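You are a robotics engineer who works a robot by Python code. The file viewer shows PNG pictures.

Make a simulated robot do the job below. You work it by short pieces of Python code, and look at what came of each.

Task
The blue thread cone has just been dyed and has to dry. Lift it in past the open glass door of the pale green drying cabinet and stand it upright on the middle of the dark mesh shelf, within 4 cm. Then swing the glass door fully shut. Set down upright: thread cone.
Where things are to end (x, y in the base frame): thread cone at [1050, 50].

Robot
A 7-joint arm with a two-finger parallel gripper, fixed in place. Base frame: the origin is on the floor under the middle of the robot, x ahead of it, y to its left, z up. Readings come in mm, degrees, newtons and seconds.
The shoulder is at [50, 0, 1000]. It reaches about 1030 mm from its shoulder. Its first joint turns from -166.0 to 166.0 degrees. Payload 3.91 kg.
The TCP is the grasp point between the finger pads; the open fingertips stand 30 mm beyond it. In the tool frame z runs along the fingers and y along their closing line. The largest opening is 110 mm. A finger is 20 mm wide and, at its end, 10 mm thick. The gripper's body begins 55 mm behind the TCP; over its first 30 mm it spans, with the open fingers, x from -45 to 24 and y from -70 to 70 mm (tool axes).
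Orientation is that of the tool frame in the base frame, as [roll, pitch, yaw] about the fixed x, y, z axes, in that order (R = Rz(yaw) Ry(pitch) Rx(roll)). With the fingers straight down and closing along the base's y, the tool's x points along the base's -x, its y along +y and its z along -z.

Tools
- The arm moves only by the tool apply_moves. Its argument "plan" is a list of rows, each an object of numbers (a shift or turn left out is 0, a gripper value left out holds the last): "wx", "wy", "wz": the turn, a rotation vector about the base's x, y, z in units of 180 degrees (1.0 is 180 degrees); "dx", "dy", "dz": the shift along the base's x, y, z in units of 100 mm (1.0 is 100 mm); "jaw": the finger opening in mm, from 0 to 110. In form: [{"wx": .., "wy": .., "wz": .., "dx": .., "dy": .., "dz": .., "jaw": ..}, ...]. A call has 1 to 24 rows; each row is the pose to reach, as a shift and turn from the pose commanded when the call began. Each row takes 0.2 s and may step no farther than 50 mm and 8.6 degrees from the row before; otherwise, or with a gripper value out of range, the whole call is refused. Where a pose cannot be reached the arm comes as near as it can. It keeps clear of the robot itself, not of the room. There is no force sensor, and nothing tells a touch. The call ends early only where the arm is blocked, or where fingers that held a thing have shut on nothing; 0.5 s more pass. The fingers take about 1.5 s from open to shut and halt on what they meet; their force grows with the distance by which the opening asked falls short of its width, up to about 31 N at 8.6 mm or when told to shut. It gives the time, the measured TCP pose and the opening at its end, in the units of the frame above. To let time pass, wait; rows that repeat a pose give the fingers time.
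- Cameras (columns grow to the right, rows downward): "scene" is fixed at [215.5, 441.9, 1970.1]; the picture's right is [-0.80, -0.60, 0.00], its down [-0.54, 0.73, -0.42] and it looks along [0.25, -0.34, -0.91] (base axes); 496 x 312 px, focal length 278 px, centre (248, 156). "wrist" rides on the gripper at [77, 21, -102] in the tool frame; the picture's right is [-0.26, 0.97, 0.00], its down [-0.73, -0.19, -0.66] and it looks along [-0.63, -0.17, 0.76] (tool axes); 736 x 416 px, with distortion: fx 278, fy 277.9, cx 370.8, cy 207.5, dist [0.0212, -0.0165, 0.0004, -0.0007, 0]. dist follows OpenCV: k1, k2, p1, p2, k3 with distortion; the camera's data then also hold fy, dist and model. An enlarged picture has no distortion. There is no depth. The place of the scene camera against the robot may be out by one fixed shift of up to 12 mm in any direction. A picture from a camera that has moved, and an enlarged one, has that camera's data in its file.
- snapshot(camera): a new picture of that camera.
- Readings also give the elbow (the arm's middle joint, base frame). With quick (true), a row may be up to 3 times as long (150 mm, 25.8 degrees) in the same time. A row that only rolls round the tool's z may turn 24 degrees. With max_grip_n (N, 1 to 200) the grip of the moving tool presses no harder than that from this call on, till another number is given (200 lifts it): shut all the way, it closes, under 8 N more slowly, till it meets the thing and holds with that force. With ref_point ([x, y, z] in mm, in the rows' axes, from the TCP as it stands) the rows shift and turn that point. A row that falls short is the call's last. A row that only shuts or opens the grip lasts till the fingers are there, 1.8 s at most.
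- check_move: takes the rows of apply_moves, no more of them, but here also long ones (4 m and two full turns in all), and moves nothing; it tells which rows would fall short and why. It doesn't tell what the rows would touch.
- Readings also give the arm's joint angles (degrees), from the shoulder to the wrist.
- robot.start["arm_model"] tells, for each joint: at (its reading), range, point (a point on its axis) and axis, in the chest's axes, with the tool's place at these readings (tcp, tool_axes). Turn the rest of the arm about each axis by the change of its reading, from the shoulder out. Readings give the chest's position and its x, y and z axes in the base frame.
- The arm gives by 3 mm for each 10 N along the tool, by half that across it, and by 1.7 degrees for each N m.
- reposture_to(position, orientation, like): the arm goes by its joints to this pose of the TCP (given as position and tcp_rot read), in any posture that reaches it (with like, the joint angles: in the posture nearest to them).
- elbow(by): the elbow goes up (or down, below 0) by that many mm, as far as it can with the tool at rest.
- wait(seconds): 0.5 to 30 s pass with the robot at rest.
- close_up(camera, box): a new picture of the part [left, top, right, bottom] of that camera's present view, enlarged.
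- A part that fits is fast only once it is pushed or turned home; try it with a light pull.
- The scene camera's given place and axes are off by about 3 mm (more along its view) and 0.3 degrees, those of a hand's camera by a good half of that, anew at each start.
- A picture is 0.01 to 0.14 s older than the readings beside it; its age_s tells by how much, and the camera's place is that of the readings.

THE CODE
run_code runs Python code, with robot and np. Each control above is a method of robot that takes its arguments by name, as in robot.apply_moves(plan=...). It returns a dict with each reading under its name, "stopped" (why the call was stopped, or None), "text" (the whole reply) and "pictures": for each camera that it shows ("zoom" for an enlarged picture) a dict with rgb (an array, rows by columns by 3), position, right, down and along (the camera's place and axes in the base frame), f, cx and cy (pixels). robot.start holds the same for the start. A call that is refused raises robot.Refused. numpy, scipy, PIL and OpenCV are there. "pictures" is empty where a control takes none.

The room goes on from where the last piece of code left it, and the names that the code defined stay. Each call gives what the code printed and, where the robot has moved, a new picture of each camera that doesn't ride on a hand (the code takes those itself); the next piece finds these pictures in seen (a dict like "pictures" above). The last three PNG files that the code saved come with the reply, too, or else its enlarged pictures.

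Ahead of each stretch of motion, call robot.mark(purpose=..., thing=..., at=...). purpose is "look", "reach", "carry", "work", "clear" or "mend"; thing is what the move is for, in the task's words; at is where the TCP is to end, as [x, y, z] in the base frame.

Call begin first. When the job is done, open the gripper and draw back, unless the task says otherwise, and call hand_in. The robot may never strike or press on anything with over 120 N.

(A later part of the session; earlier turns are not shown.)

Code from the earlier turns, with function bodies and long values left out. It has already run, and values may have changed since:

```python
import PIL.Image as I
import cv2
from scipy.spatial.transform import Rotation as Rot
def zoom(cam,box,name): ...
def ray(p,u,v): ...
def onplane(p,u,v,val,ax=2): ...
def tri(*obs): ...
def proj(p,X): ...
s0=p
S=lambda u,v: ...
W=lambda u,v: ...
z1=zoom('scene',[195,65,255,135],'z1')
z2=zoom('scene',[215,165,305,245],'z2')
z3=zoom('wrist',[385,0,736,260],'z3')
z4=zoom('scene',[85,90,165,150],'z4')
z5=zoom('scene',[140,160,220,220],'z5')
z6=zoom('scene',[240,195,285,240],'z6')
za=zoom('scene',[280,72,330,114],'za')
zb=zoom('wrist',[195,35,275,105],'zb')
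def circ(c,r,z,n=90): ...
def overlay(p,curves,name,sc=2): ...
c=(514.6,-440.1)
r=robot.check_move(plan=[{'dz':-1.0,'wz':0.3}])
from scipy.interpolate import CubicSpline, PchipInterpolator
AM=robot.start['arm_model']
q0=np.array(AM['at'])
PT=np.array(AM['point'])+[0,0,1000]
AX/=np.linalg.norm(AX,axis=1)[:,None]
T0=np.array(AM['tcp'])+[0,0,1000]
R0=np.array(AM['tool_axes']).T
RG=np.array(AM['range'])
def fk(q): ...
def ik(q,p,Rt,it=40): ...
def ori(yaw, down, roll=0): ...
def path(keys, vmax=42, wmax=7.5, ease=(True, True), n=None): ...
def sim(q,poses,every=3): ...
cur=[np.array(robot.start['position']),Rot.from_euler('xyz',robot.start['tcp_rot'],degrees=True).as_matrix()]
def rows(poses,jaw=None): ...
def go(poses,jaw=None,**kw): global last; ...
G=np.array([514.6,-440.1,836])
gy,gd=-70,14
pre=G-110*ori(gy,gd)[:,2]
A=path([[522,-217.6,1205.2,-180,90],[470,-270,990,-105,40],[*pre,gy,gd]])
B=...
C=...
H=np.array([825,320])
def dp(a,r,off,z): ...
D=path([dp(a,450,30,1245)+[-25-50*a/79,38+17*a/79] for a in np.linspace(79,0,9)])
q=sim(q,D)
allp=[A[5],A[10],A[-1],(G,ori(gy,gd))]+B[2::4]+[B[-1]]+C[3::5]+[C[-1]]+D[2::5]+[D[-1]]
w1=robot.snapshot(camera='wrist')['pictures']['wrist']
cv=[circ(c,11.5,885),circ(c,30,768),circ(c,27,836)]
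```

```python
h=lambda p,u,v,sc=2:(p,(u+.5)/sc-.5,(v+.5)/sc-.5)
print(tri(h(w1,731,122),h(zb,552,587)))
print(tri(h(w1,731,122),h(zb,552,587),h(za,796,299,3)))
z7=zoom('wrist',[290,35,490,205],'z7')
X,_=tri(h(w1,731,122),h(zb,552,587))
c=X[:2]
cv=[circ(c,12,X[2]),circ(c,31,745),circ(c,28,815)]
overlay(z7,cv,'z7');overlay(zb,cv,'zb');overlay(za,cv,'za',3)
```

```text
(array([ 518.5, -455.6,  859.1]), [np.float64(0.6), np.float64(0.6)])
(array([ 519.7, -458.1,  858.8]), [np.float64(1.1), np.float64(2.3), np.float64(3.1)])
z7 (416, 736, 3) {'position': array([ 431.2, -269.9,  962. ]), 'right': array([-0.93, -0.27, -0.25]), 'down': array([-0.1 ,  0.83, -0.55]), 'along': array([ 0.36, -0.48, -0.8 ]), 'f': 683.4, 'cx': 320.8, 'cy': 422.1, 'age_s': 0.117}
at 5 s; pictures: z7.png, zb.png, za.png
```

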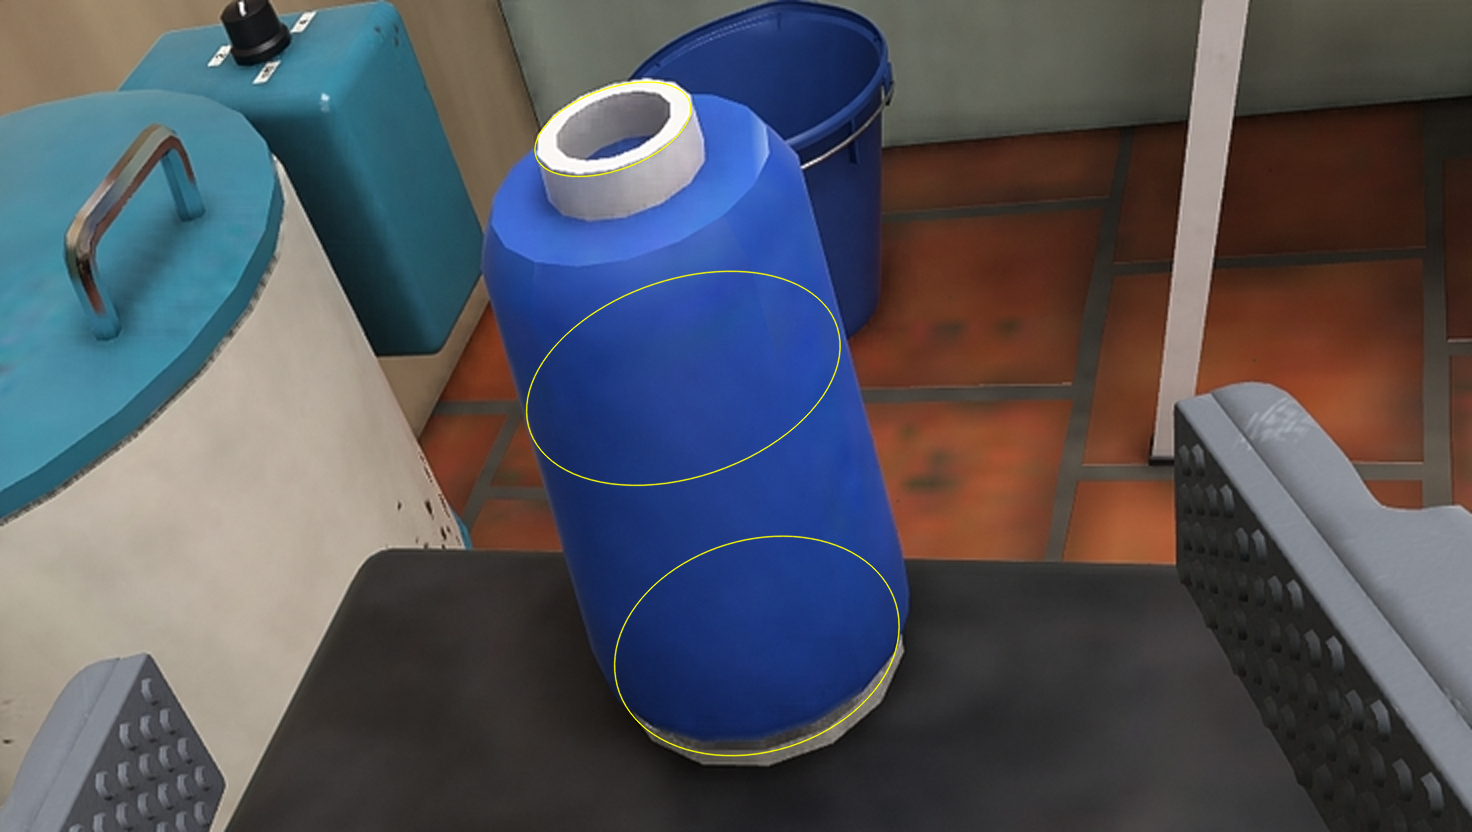

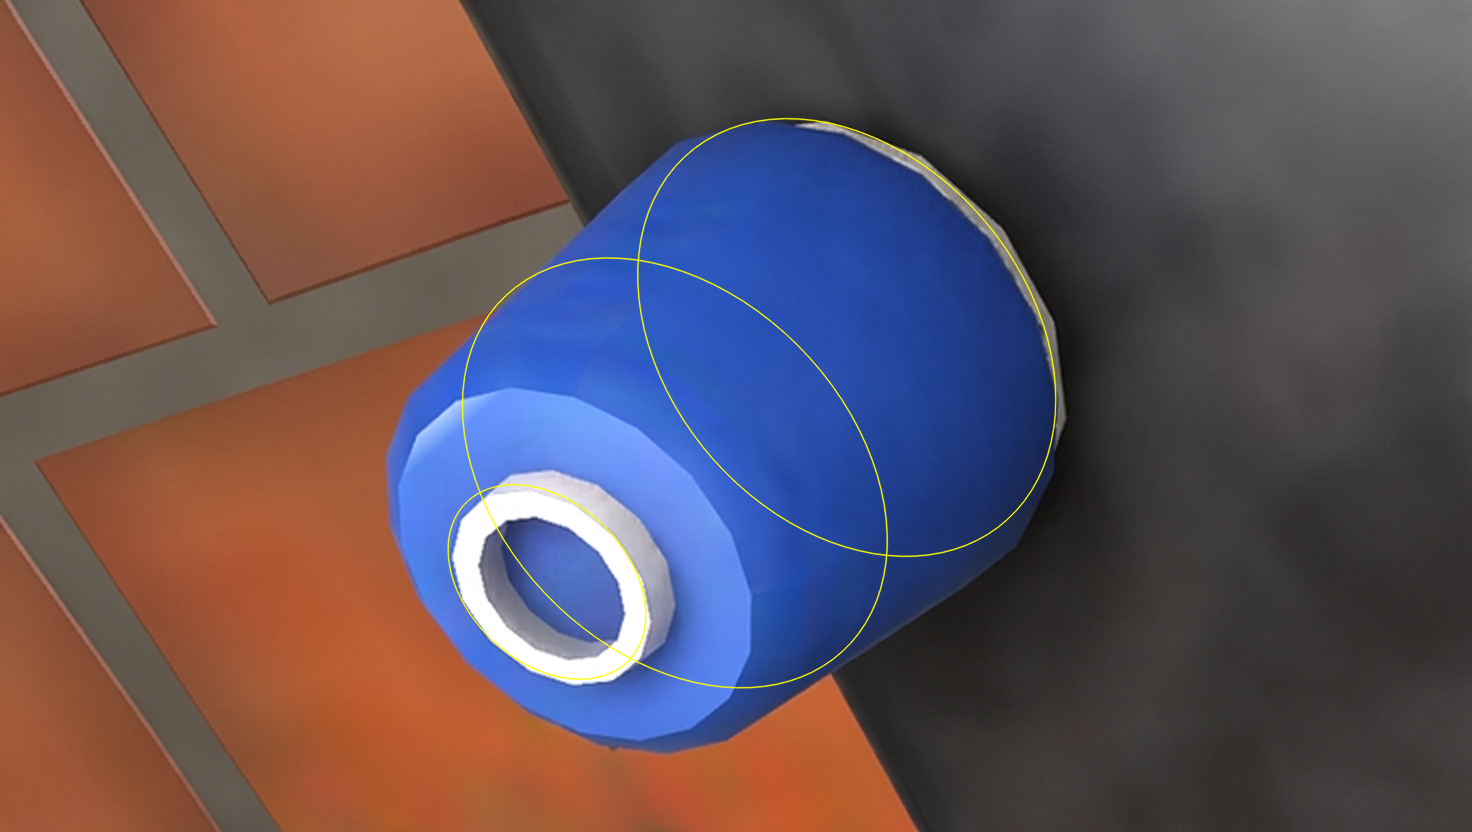

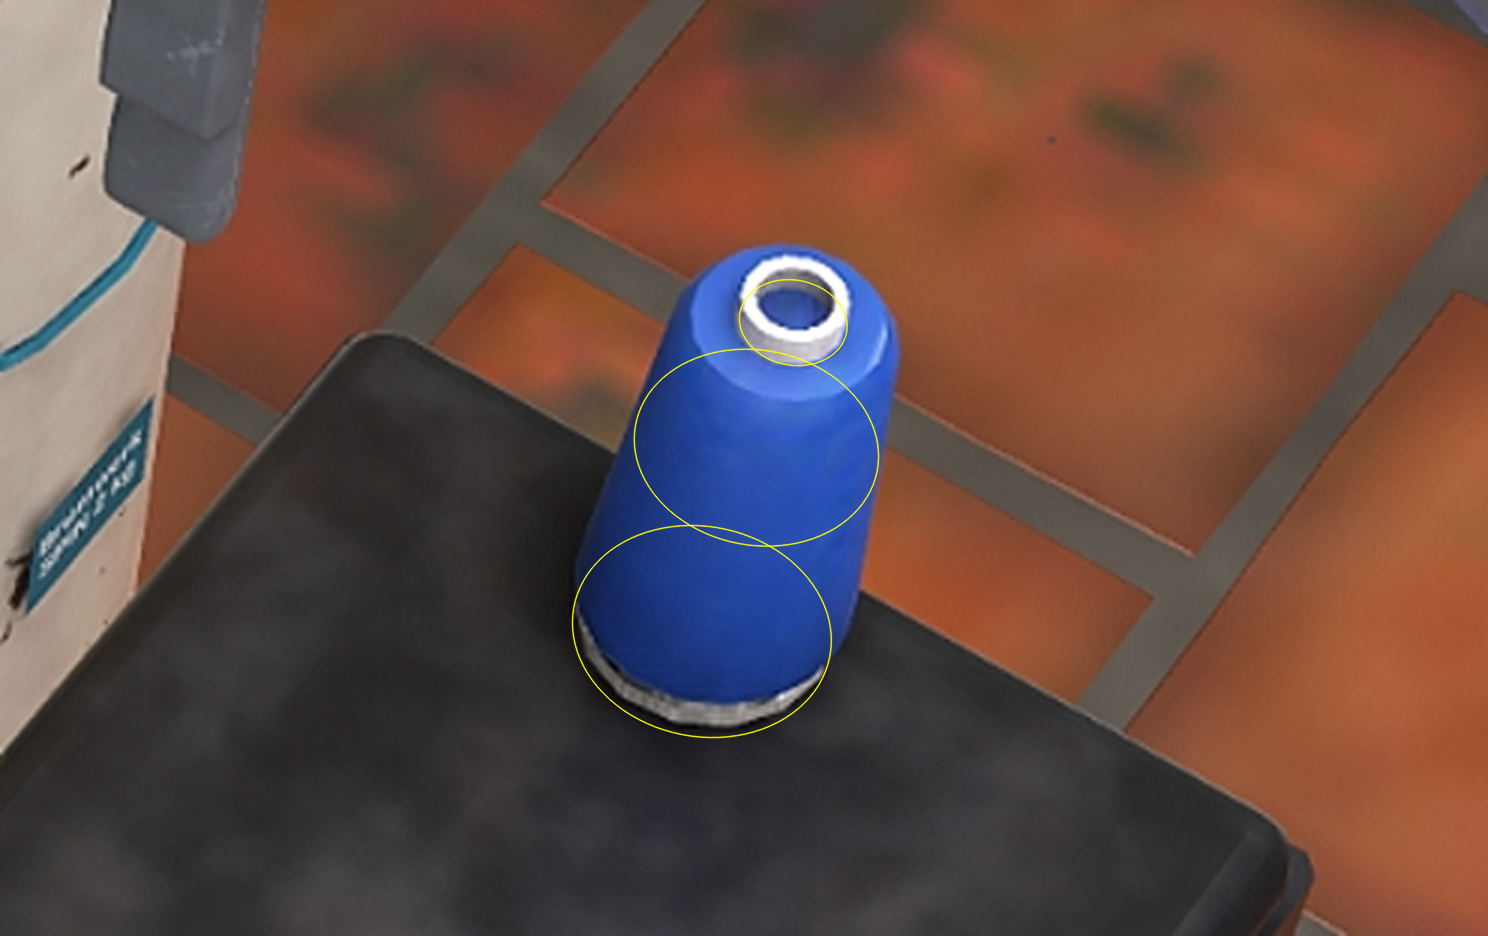

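```python
from scipy.optimize import least_squares
pts=[h(z7,*u) for u in [(650,739),(703,765),(769,766),(832,743),(881,702),(905,652)]]+[h(zb,*u) for u in [(826,121),(921,156),(1004,230),(1055,323),(1066,417)]]
r=least_squares(lambda x:[np.linalg.norm(onplane(*o,x[0])[:2]-c)-x[1] for o in pts],[745,31]);print(r.x,r.fun)
G=np.array([518.5,-456,811.])
P=path([[*pre,gy,gd],[*G,gy,gd]],vmax=32)
robot.mark(purpose='reach',thing='thread cone',at=G.tolist())
n=len(P)
go(P+[P[-1]],list(np.linspace(110,88,n))+[0],max_grip_n=25)
w2=robot.snapshot(camera='wrist')['pictures']['wrist']
cv=[circ(c,12,859),circ(c,r.x[1],r.x[0]),circ(c,28,815)]
overlay(w2,cv,'w2')
```

```text
[740.33  30.98] [-0.32 -0.08  0.1   0.15  0.5   1.04 -0.95 -0.78 -0.38  0.19  0.53]
time: 7.4
position: [517.5, -455.4, 810.0]
tcp_rot: [-179.7, -75.9, -70.1]
width: 56.4
joint angles: [23.2, 50.9, -12.4, 116.3, -139.7, 59.5, -1.2]
elbow: [368.9, -145.2, 1234.5]
joints allow a turn about the tool's z of: [230.0, -240.0]
chest position: [-1.4, 0.1, 999.5]
chest axes: [[1.0, 0.0004, -0.0001], [-0.0004, 1.0, 0.0], [0.0001, 0.0, 1.0]] None
err [-1.   0.6 -1. ] [ 0.12 -0.03  0.19]
at 7 s; pictures: scene, w2.png
```

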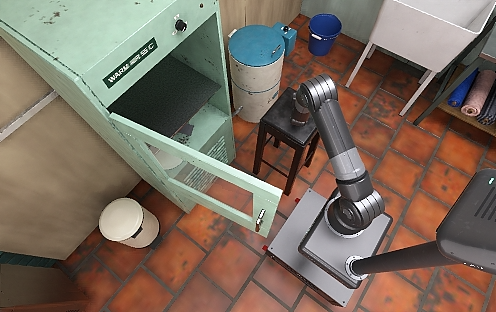

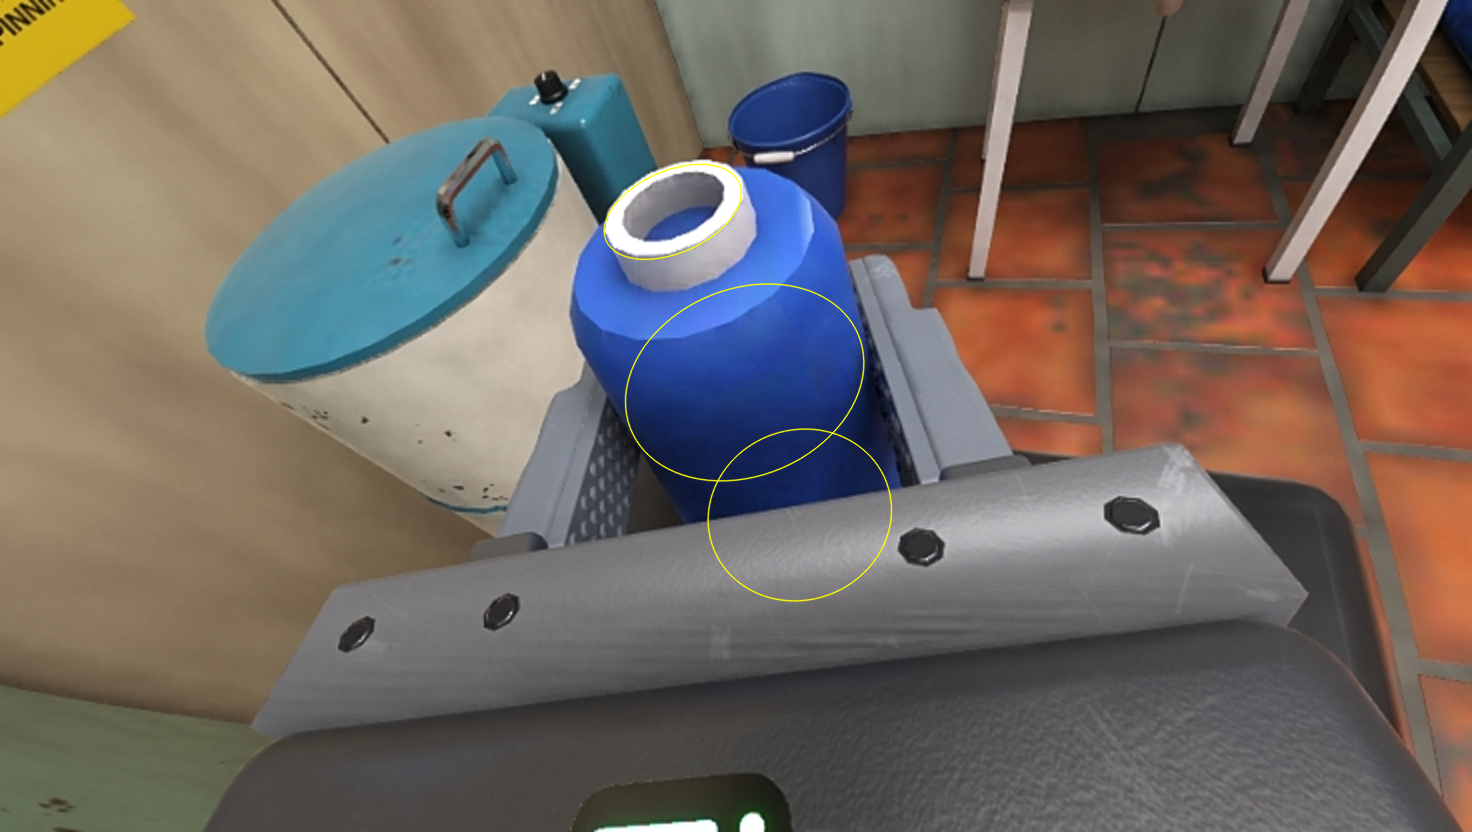

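```python
M=[790,25,975]
B=path([[*G,gy,gd],[524,-440,875,gy+1,gd],[640,-150,965,-38,gd],[*M,-13,gd]]);print(len(B))
sim(np.array(last['joint angles']),B)
robot.mark(purpose='carry',thing='thread cone',at=[1050,50,915])
go(B)
w3=robot.snapshot(camera='wrist')['pictures']['wrist']
def rect(z,x0=868,x1=1228,y0=-207,y1=310):
    K=np.array([[x0,y0,z],[x1,y0,z],[x1,y1,z],[x0,y1,z],[x0,y0,z]]);return np.concatenate([np.linspace(K[i],K[i+1],20) for i in range(4)])
overlay(w3,[],'w3')
```

```text
17
0 [ 519. -454.  827.] [  23.   49.  -13.  117. -139.   58.   -3.] el [ 361. -140. 1248.] wr [ 451. -267.  877.] 
3 [ 540. -392.  910.] [  17.   36.  -12.  123. -137.   55.   -9.] el [ 314.  -91. 1316.] wr [ 455. -212.  960.] 
6 [ 581. -280.  945.] [  10.   29.   -8.  128. -137.   56.  -13.] el [ 285.  -45. 1348.] wr [ 461. -121.  995.] 
9 [ 630. -169.  963.] [   3.   27.   -3.  128. -138.   55.  -16.] el [ 274.  -13. 1358.] wr [ 478.  -40. 1013.] 
12 [699. -67. 972.] [  -2.   29.    1.  121. -142.   51.  -19.] el [ 289.    8. 1348.] wr [ 522.   23. 1021.] 
15 [778.  14. 975.] [  -4.   35.    4.  109. -148.   44.  -21.] el [ 320.   20. 1323.] wr [ 586.   65. 1025.] 
16 [790.  25. 975.] [  -4.   36.    4.  107. -149.   43.  -21.] el [ 326.   21. 1318.] wr [ 596.   70. 1025.] 
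time: 11.3
position: [789.0, 27.9, 975.1]
tcp_rot: [-179.7, -76.0, -13.2]
width: 56.7
joint angles: [-3.4, 35.6, 5.0, 107.2, -149.1, 43.1, -21.3]
elbow: [327.7, 18.0, 1319.6]
joints allow a turn about the tool's z of: [270.0, -190.0]
chest position: [-1.4, 0.1, 999.5]
chest axes: [[1.0, 0.0004, -0.0001], [-0.0004, 1.0, 0.0], [0.0001, 0.0, 1.0]] None
err [-1.   2.9  0.1] [ 0.07 -0.02  0.09]
at 11 s; pictures: scene, w3.png
```

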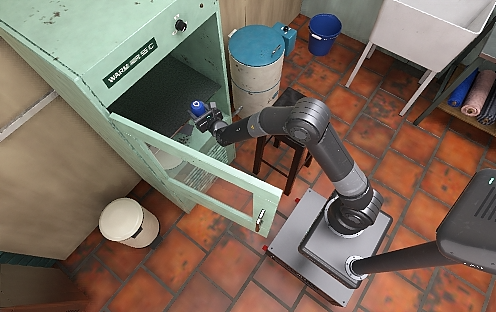

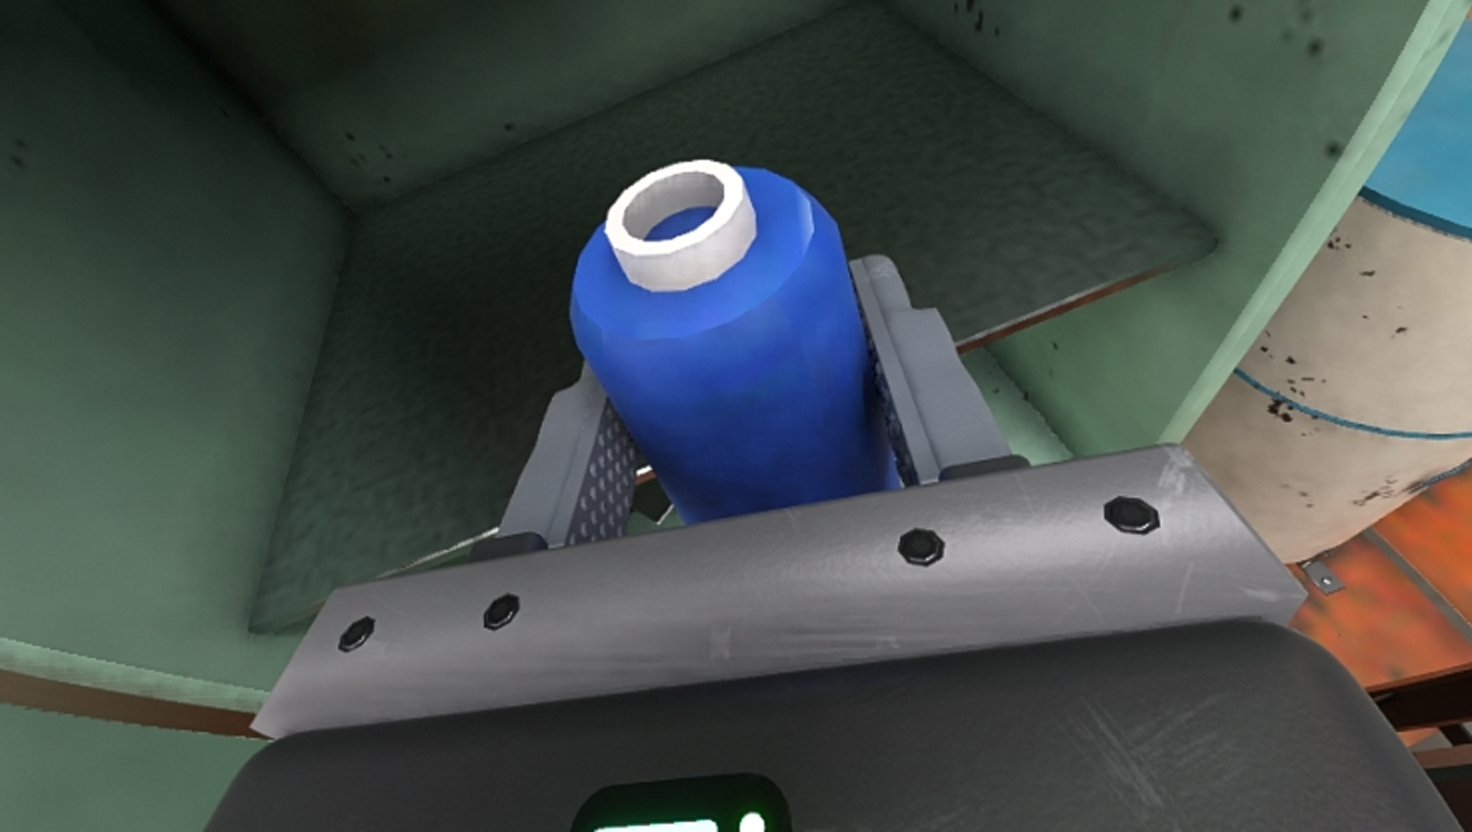

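```python
print(tri(h(w3,1218,241),(z3,203,341)),tri(h(w3,249,631),(z3,617,264)),tri(h(w3,1218,241),(z1,232,94)))
for z in (830,840,850):
    print(z,[onplane(*h(w3,*u),z).round() for u in [(1218,241),(249,631),(355,212),(868,0),(958,345),(480,538),(643,470)]])
def bright(p,name,sc=2,g=.6):
    im=cv2.resize(np.ascontiguousarray(p['rgb']),None,fx=sc,fy=sc,interpolation=cv2.INTER_CUBIC)
    I.fromarray((255*(im/255)**g).astype(np.uint8)).save(name+'.png')
z8=zoom('wrist',[470,0,720,190],'z8');bright(z8,'z8')
z9=zoom('wrist',[90,240,270,350],'z9');bright(z9,'z9')
bright(z3,'z3b')
```

```text
(array([ 863.7, -206.3,  853.3]), [np.float64(2.0), np.float64(2.0)]) (array([877.8, 324.5, 838.4]), [np.float64(1.6), np.float64(1.6)]) (array([ 860.8, -200.2,  860.9]), [np.float64(0.1), np.float64(0.1)])
830 [array([ 883., -232.,  830.]), array([882., 333., 830.]), array([1325.,  334.,  830.]), array([1311., -226.,  830.]), array([883., -88., 830.]), array([882., 192., 830.]), array([884.,  95., 830.])]
840 [array([ 876., -222.,  840.]), array([875., 320., 840.]), array([1300.,  322.,  840.]), array([1286., -216.,  840.]), array([876., -83., 840.]), array([875., 185., 840.]), array([877.,  92., 840.])]
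850 [array([ 869., -212.,  850.]), array([868., 307., 850.]), array([1274.,  309.,  850.]), array([1262., -206.,  850.]), array([869., -79., 850.]), array([868., 178., 850.]), array([870.,  89., 850.])]
z8 (416, 736, 3) {'position': array([ 707.7,   22.9, 1075.5]), 'right': array([-0.28, -0.93, -0.25]), 'down': array([-0.75,  0.37, -0.55]), 'along': array([ 0.6 ,  0.03, -0.8 ]), 'f': 579.0, 'cx': -87.1, 'cy': 452.2, 'age_s': 0.11}
z9 (416, 736, 3) {'position': array([ 707.7,   22.9, 1075.5]), 'right': array([-0.28, -0.93, -0.25]), 'down': array([-0.75,  0.37, -0.55]), 'along': array([ 0.6 ,  0.03, -0.8 ]), 'f': 1052.6, 'cx': 1087.3, 'cy': -122.1, 'age_s': 0.11}
at 11 s; pictures: z8.png, z9.png, z3b.png
```

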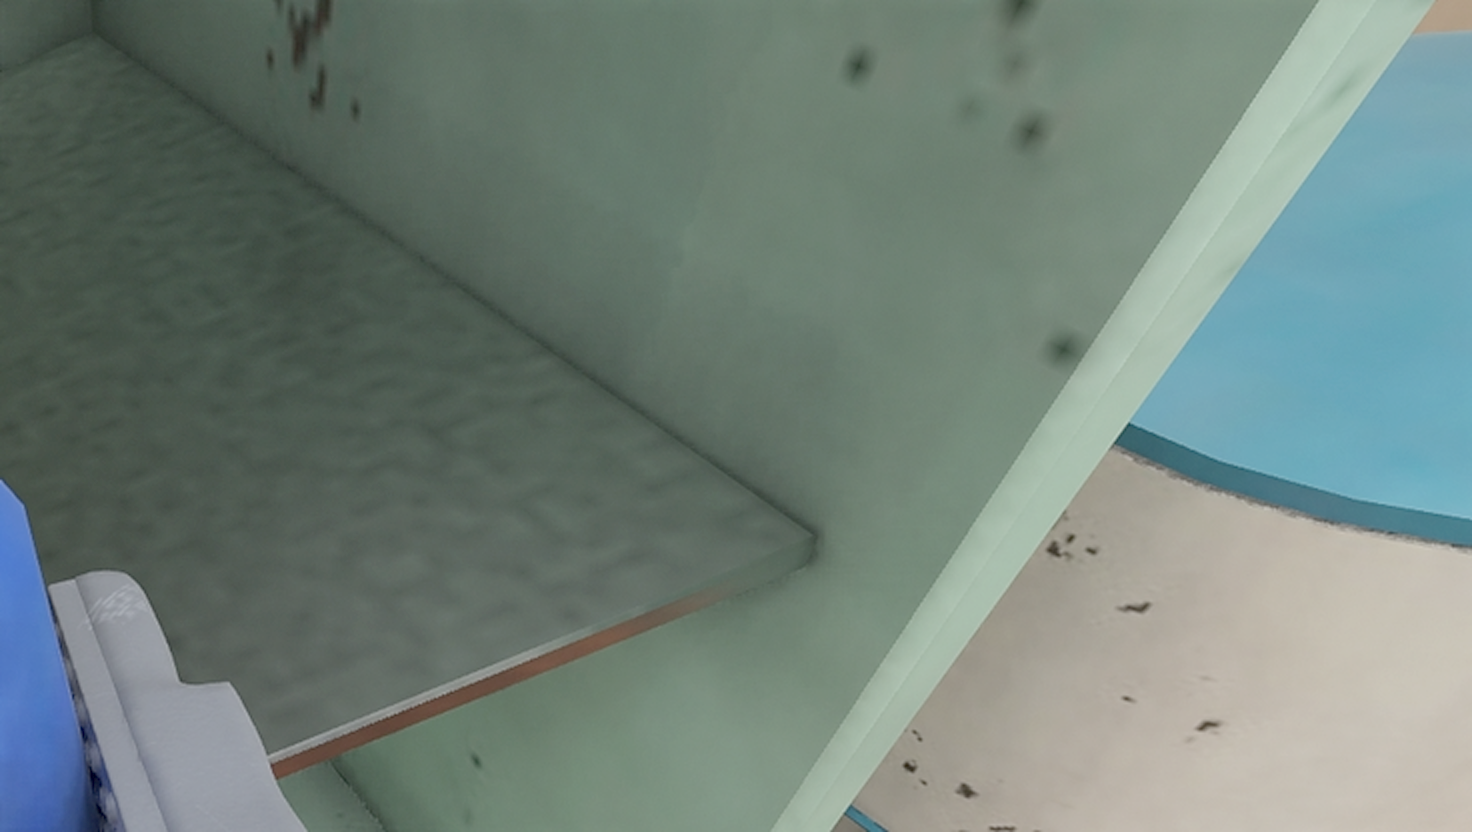

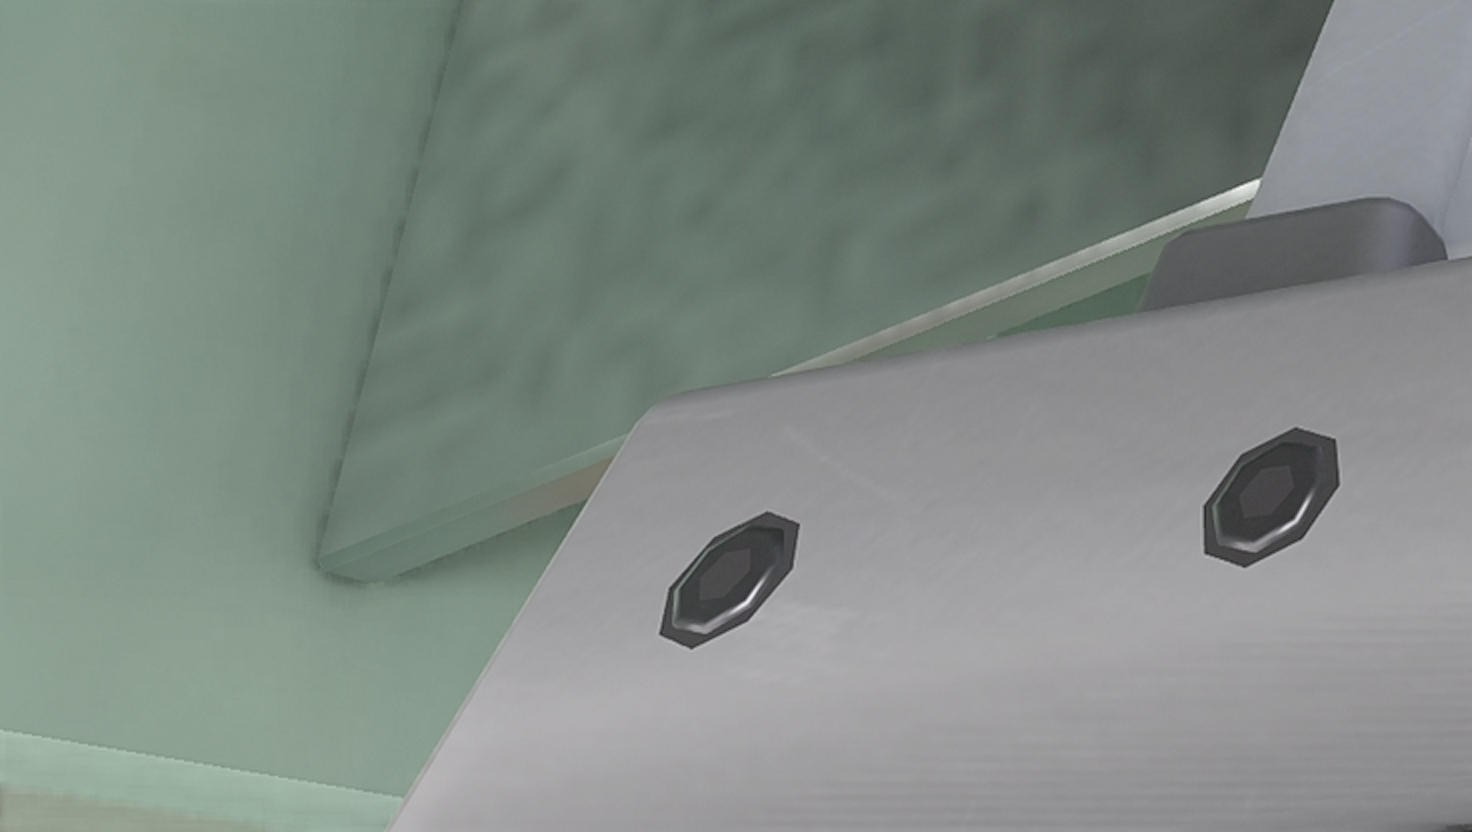

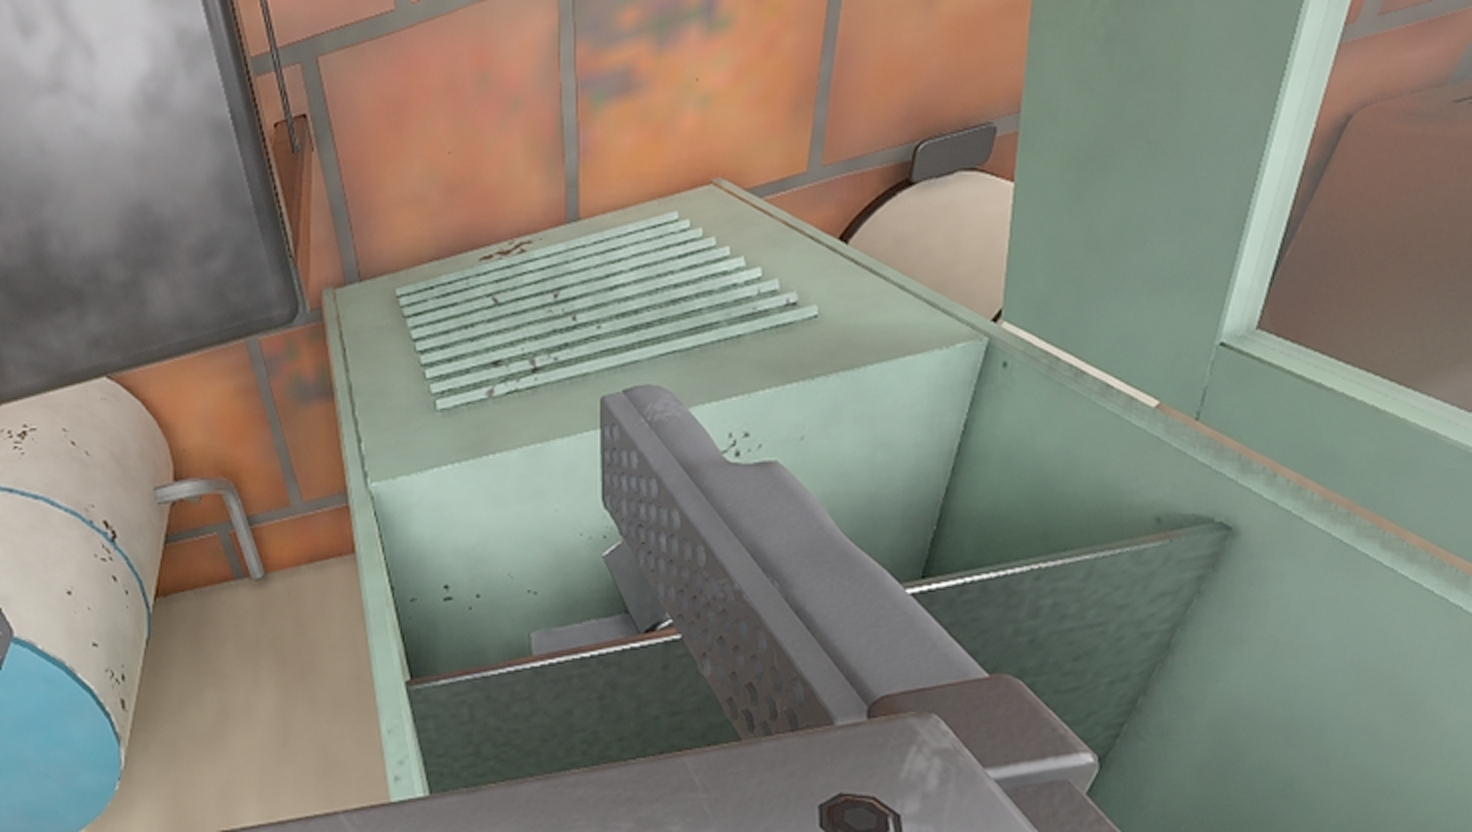

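```python
z10=zoom('wrist',[120,20,320,150],'z10');bright(z10,'z10',g=.5)
Hv=[1053,49,940]
B2=path([[*M,-13,gd],[900,43,972,-9,gd],[1010,48,958,-6,gd],[*Hv,-5,gd]],vmax=38);print(len(B2))
sim(np.array(last['joint angles']),B2)
t=robot.check_move(plan=rows(B2+[(np.array([1053,49,914]),ori(-5,gd))]))['text'];print(t)
if t.startswith('every'):
    go(B2)
    w4=robot.snapshot(camera='wrist')['pictures']['wrist'];bright(w4,'w4',g=.5)
```

```text
z10 (416, 736, 3) {'position': array([ 707.7,   22.9, 1075.5]), 'right': array([-0.28, -0.93, -0.25]), 'down': array([-0.75,  0.37, -0.55]), 'along': array([ 0.6 ,  0.03, -0.8 ]), 'f': 887.4, 'cx': 847.8, 'cy': 598.5, 'age_s': 0.11}
9
0 [804.  28. 975.] [  -3.   37.    5.  104. -149.   42.  -22.] el [ 334.   20. 1312.] wr [ 610.   71. 1025.] 
3 [905.  43. 972.] [  -4.   47.    4.   84. -149.   31.  -26.] el [ 385.   25. 1255.] wr [ 708.   74. 1021.] 
6 [1014.   48.  957.] [  -6.   64.   -2.   53. -139.   16.  -35.] el [ 442.   39. 1151.] wr [ 816.   69. 1007.] 
8 [1053.   49.  940.] [ -11.   75.  -22.   34. -110.    4.  -47.] el [ 461.   63. 1070.] wr [855.  66. 990.] 
every row is in reach
time: 13.6
position: [1053.8, 49.9, 940.6]
tcp_rot: [-179.1, -76.1, -5.8]
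width: 56.7
joint angles: [-10.3, 75.0, -19.8, 34.1, -112.1, 4.8, -46.6]
elbow: [463.3, 61.2, 1068.2]
joints allow a turn about the tool's z of: [300.0, -190.0]
chest position: [-1.3, 0.1, 999.5]
chest axes: [[1.0, 0.0004, -0.0002], [-0.0004, 1.0, -0.0001], [0.0002, 0.0001, 1.0]] None
err [0.8 0.9 0.6] [ 0.21 -0.12  0.07]
at 14 s; pictures: scene, z10.png, w4.png
```

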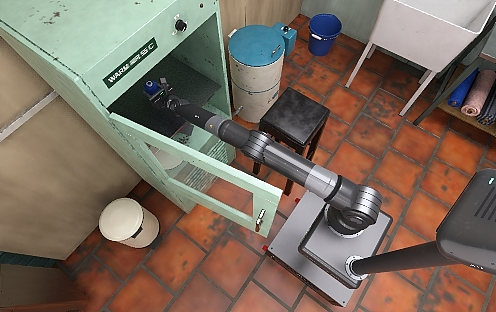

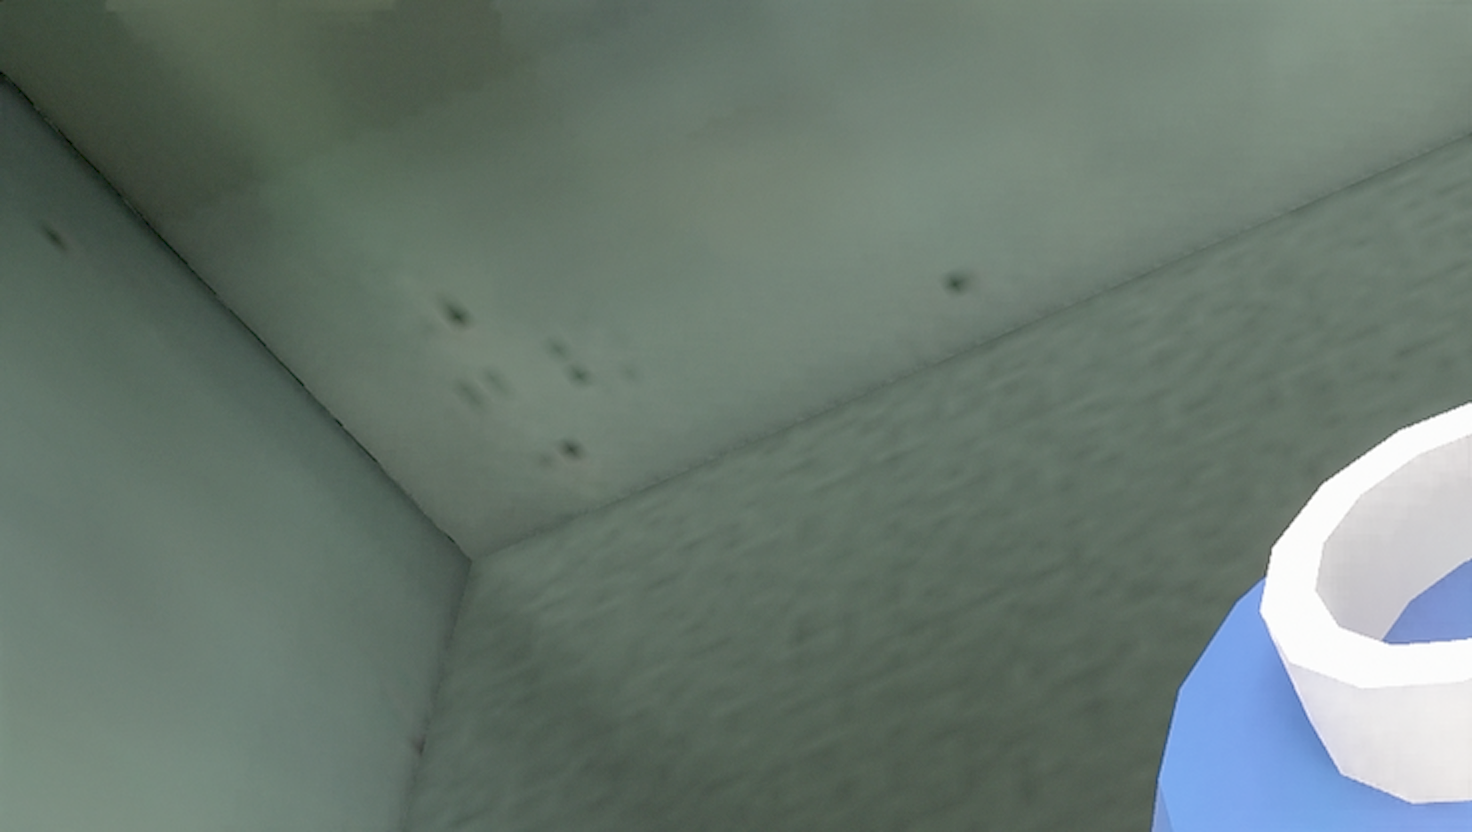

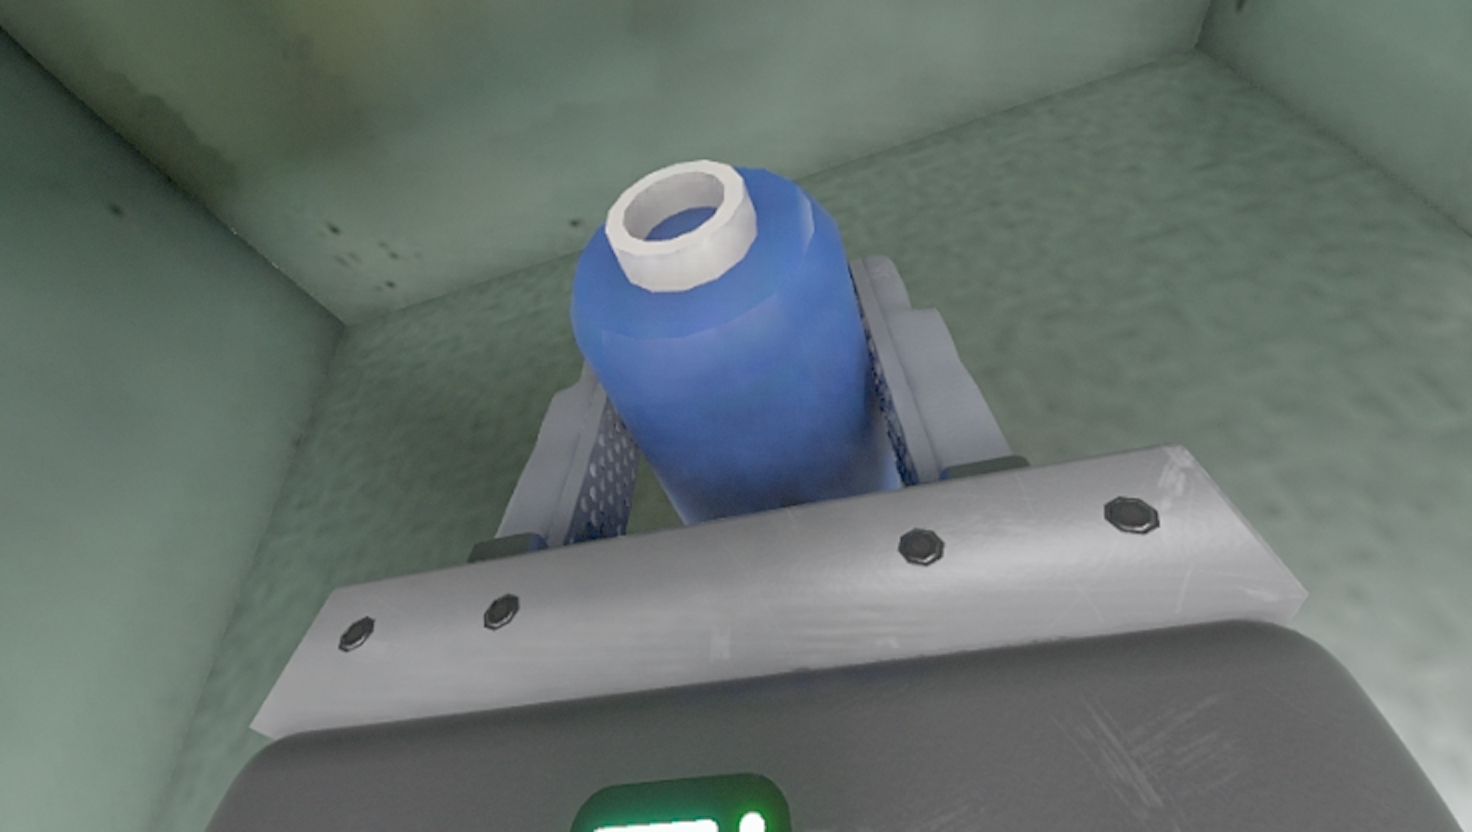

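```python
print(tri(h(z10,472,559),h(w4,347,325)),tri(h(z8,93,32),h(w4,1196,48)),tri(h(z10,419,745),h(w4,297,441)),tri(h(z10,957,283),h(w4,575,223)))
print(tri(h(z8,816,537),h(z3,408,685)),tri(h(z9,320,565),h(z3,1230,527)))
for z in (845,850,855):print(z,onplane(*h(w4,347,325),z),onplane(*h(w4,1196,48),z),onplane(*h(z10,472,559),z),onplane(*h(z8,93,32),z),onplane(*h(z8,816,537),z),onplane(*h(z9,320,565),z))
```

```text
(array([1261.4,  303.7,  853.3]), [np.float64(0.1), np.float64(0.1)]) (array([1268.8, -211.3,  850. ]), [np.float64(0.8), np.float64(0.8)]) (array([1173.8,  307.5,  852.2]), [np.float64(0.5), np.float64(0.5)]) (array([1261.1,  137.8,  870.3]), [np.float64(0.7), np.float64(0.7)])
(array([ 863.5, -205.6,  855.9]), [np.float64(1.6), np.float64(1.6)]) (array([876.6, 322.3, 839. ]), [np.float64(0.4), np.float64(0.4)])
845 [1274.46  315.71  845.  ] [1275.4  -216.47  845.  ] [1282.07  314.14  845.  ] [1283.14 -217.66  845.  ] [ 873.33 -218.41  845.  ] [871.96 314.18 845.  ]
850 [1266.69  308.57  850.  ] [1267.61 -209.98  850.  ] [1269.61  307.83  850.  ] [1270.66 -212.44  850.  ] [ 869.74 -213.17  850.  ] [868.39 307.86 850.  ]
855 [1258.93  301.43  855.  ] [1259.82 -203.5   855.  ] [1257.15  301.51  855.  ] [1258.18 -207.22  855.  ] [ 866.15 -207.94  855.  ] [864.83 301.54 855.  ]
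at 14 s; pictures: none, as the robot has not moved
```

```python
Rp=ori(-5,gd)
robot.mark(purpose='carry',thing='thread cone',at=[1053,49,918])
go([(np.array([1053,49,z]),Rp) for z in (932,925,920.5,918)])
w5=robot.snapshot(camera='wrist')['pictures']['wrist'];bright(w5,'w5',g=.5)
z11=zoom('scene',[125,65,185,115],'z11');bright(z11,'z11',g=.5)
```

```text
time: 14.5
position: [1053.0, 50.5, 920.5]
tcp_rot: [-179.2, -76.1, -5.8]
width: 56.7
joint angles: [-8.8, 76.1, -14.5, 34.0, -120.1, 7.2, -43.3]
elbow: [464.1, 55.5, 1063.7]
joints allow a turn about the tool's z of: [290.0, -190.0]
chest position: [-1.5, 0.1, 999.5]
chest axes: [[1.0, 0.0004, 0.0001], [-0.0004, 1.0, -0.0001], [-0.0001, 0.0001, 1.0]] None
err [0.  1.5 2.5] [ 0.18 -0.12 -0.02]
z11 (312, 496, 3) {'position': array([ 215.5,  441.9, 1970.1]), 'right': array([-0.8, -0.6,  0. ]), 'down': array([-0.54,  0.73, -0.42]), 'along': array([ 0.25, -0.34, -0.91]), 'f': 1736.8, 'cx': 828.3, 'cy': 567.8, 'age_s': 0.107}
at 15 s; pictures: scene, w5.png, z11.png
```

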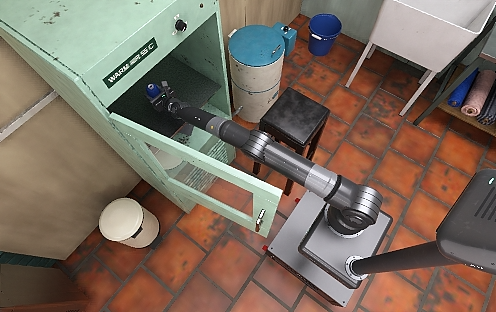

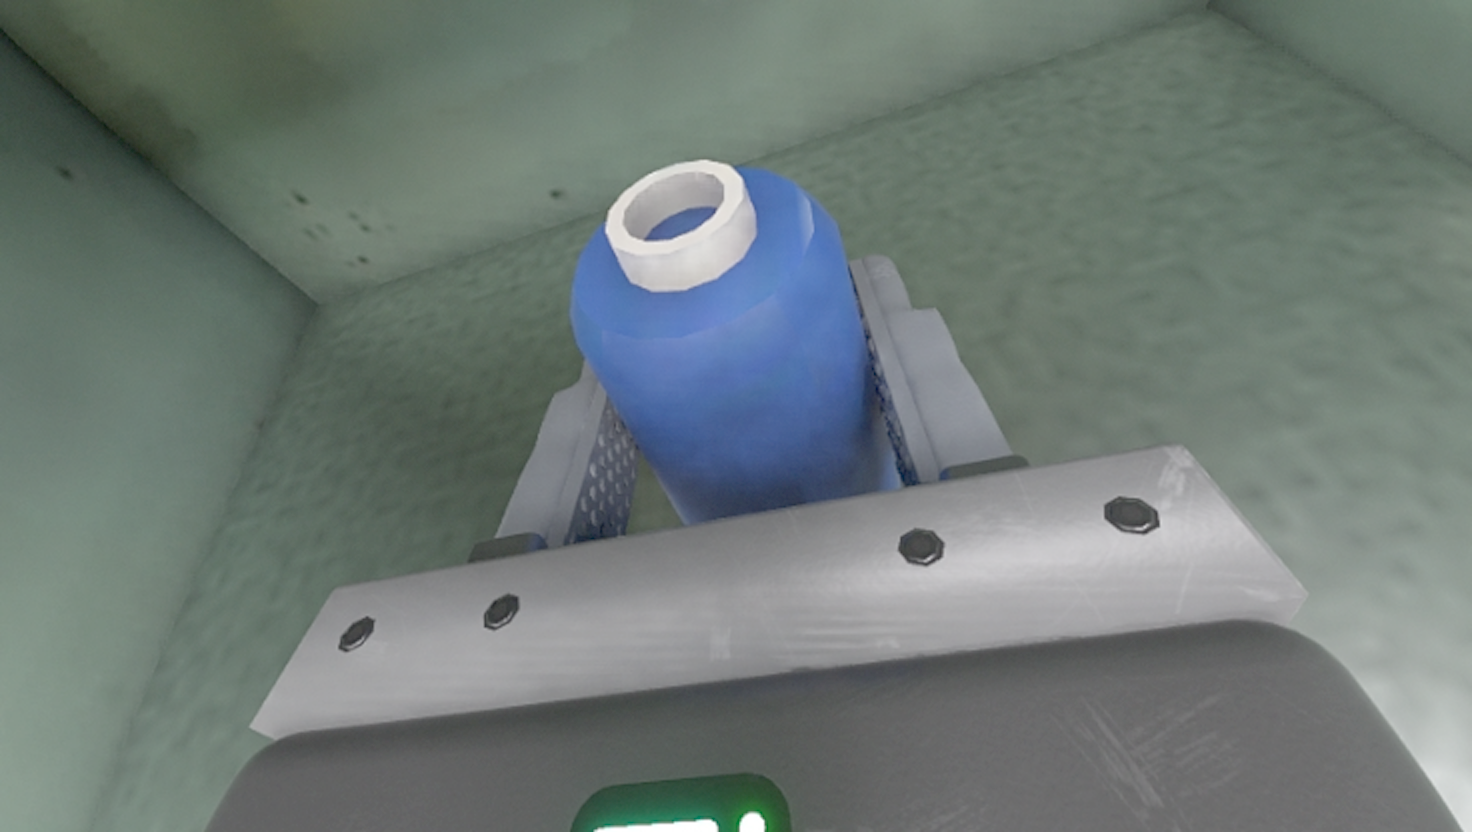

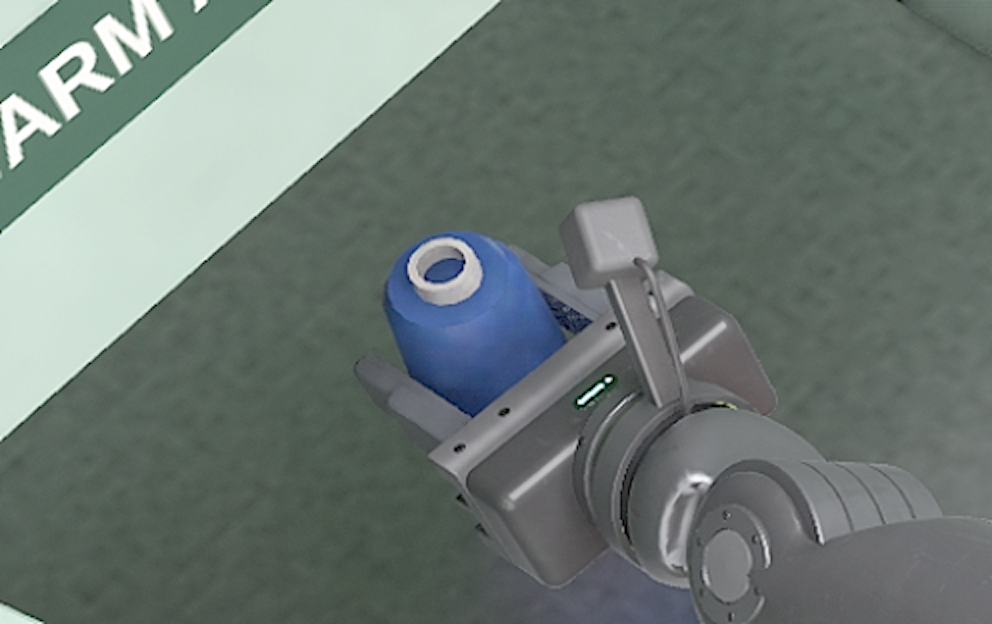

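```python
obs=[(h(za,796,299,3),[518.5,-455.6,859.3]),(h(z11,443,264),[1053.8,51,969.8]),((z1,232,94),[868,-210,850.5])]
def sh(p,d):
    p=dict(p);p['position']=p['position']+d;return p
def res(d):
    return np.r_[np.concatenate([(proj(sh(o[0],d),X)-np.array(o[1:]))/o[0]['f']*1300 for o,X in obs]),d*0.08]
r=least_squares(res,np.zeros(3));dS=r.x;print(dS,r.fun)
Z4=sh(z4,dS);Z2=sh(z2,dS);Z6=sh(z6,dS);Z5=sh(z5,dS);S0=sh(s0,dS)
for x in (835,840):
  print('open top L',onplane(Z4,150,94,x,0),'R',onplane(*h(S0,645,37,3),x,0),'bot R',onplane(sh(z1,dS),268,227,x,0))
print('side front edge',onplane(*h(z8,1318,0),-210,1),onplane(*h(z8,772,830),-210,1),onplane(*h(z9,0,730),307.5,1),onplane(*h(z9,400,797),307.5,1))
for z in (1255,1265,1275,1285):
    a,b,c_,d=onplane(Z4,183,116,z),onplane(Z4,164,140,z),onplane(Z2,337,98,z),onplane(Z2,327,126,z)
    print(z,a,b,c_,d,np.linalg.norm(a-c_),np.degrees(np.arctan2(*(a-c_)[:2])))
print('door bottom free',onplane(Z2,274,283,600),onplane(Z2,274,283,610),'hinge bottom',onplane(Z5,207,160,600), onplane(*h(z3,1002,320),600))
print('door hinge edge from w3',[onplane(*h(w3,*u),z) for u,z in [((0,700),950),((250,738),800)]])
z12=zoom('scene',[95,95,300,245],'z12');bright(z12,'z12',3,1)
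```

```text
[ 0.37 -0.72 -0.65] [-0.59  4.9  -0.56 -2.18  1.22 -2.5   0.03 -0.06 -0.05]
open top L [ 835.    311.49 1285.25] R [ 835.   -190.18 1292.99] bot R [ 835.   -207.91  606.98]
open top L [ 840.    310.44 1279.72] R [ 840.   -195.28 1287.53] bot R [ 840.   -213.15  595.98]
side front edge [ 840.47 -210.    964.56] [ 839.63 -210.    774.05] [840.78 307.5  881.99] [840.79 307.5  831.71]
1255 [ 834.89  304.56 1255.  ] [ 831.05  322.47 1255.  ] [ 280.1   199.55 1255.  ] [ 274.5   220.14 1255.  ] 564.6414676238616 79.28165244999994
1265 [ 826.23  306.47 1265.  ] [ 822.44  324.13 1265.  ] [ 279.2   202.93 1265.  ] [ 273.68  223.23 1265.  ] 556.7382583657319 79.28165244999994
1275 [ 817.56  308.39 1275.  ] [ 813.83  325.79 1275.  ] [ 278.3   206.31 1275.  ] [ 272.86  226.32 1275.  ] 548.8350491076022 79.28165244999995
1285 [ 808.9  310.3 1285. ] [ 805.22  327.46 1285.  ] [ 277.4  209.7 1285. ] [ 272.04  229.42 1285.  ] 540.9318398494726 79.28165244999995
door bottom free [269.21 221.04 600.  ] [268.82 222.65 610.  ] hinge bottom [791.84 320.88 600.  ] [825.12 318.6  600.  ]
door hinge edge from w3 [array([807.82, 277.27, 950.  ]), array([836.13, 351.53, 800.  ])]
z12 (312, 496, 3) {'position': array([ 215.5,  441.9, 1970.1]), 'right': array([-0.8, -0.6,  0. ]), 'down': array([-0.54,  0.73, -0.42]), 'along': array([ 0.25, -0.34, -0.91]), 'f': 578.9, 'cx': 353.0, 'cy': 126.9, 'age_s': 0.107}
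at 15 s; pictures: z12.png
```

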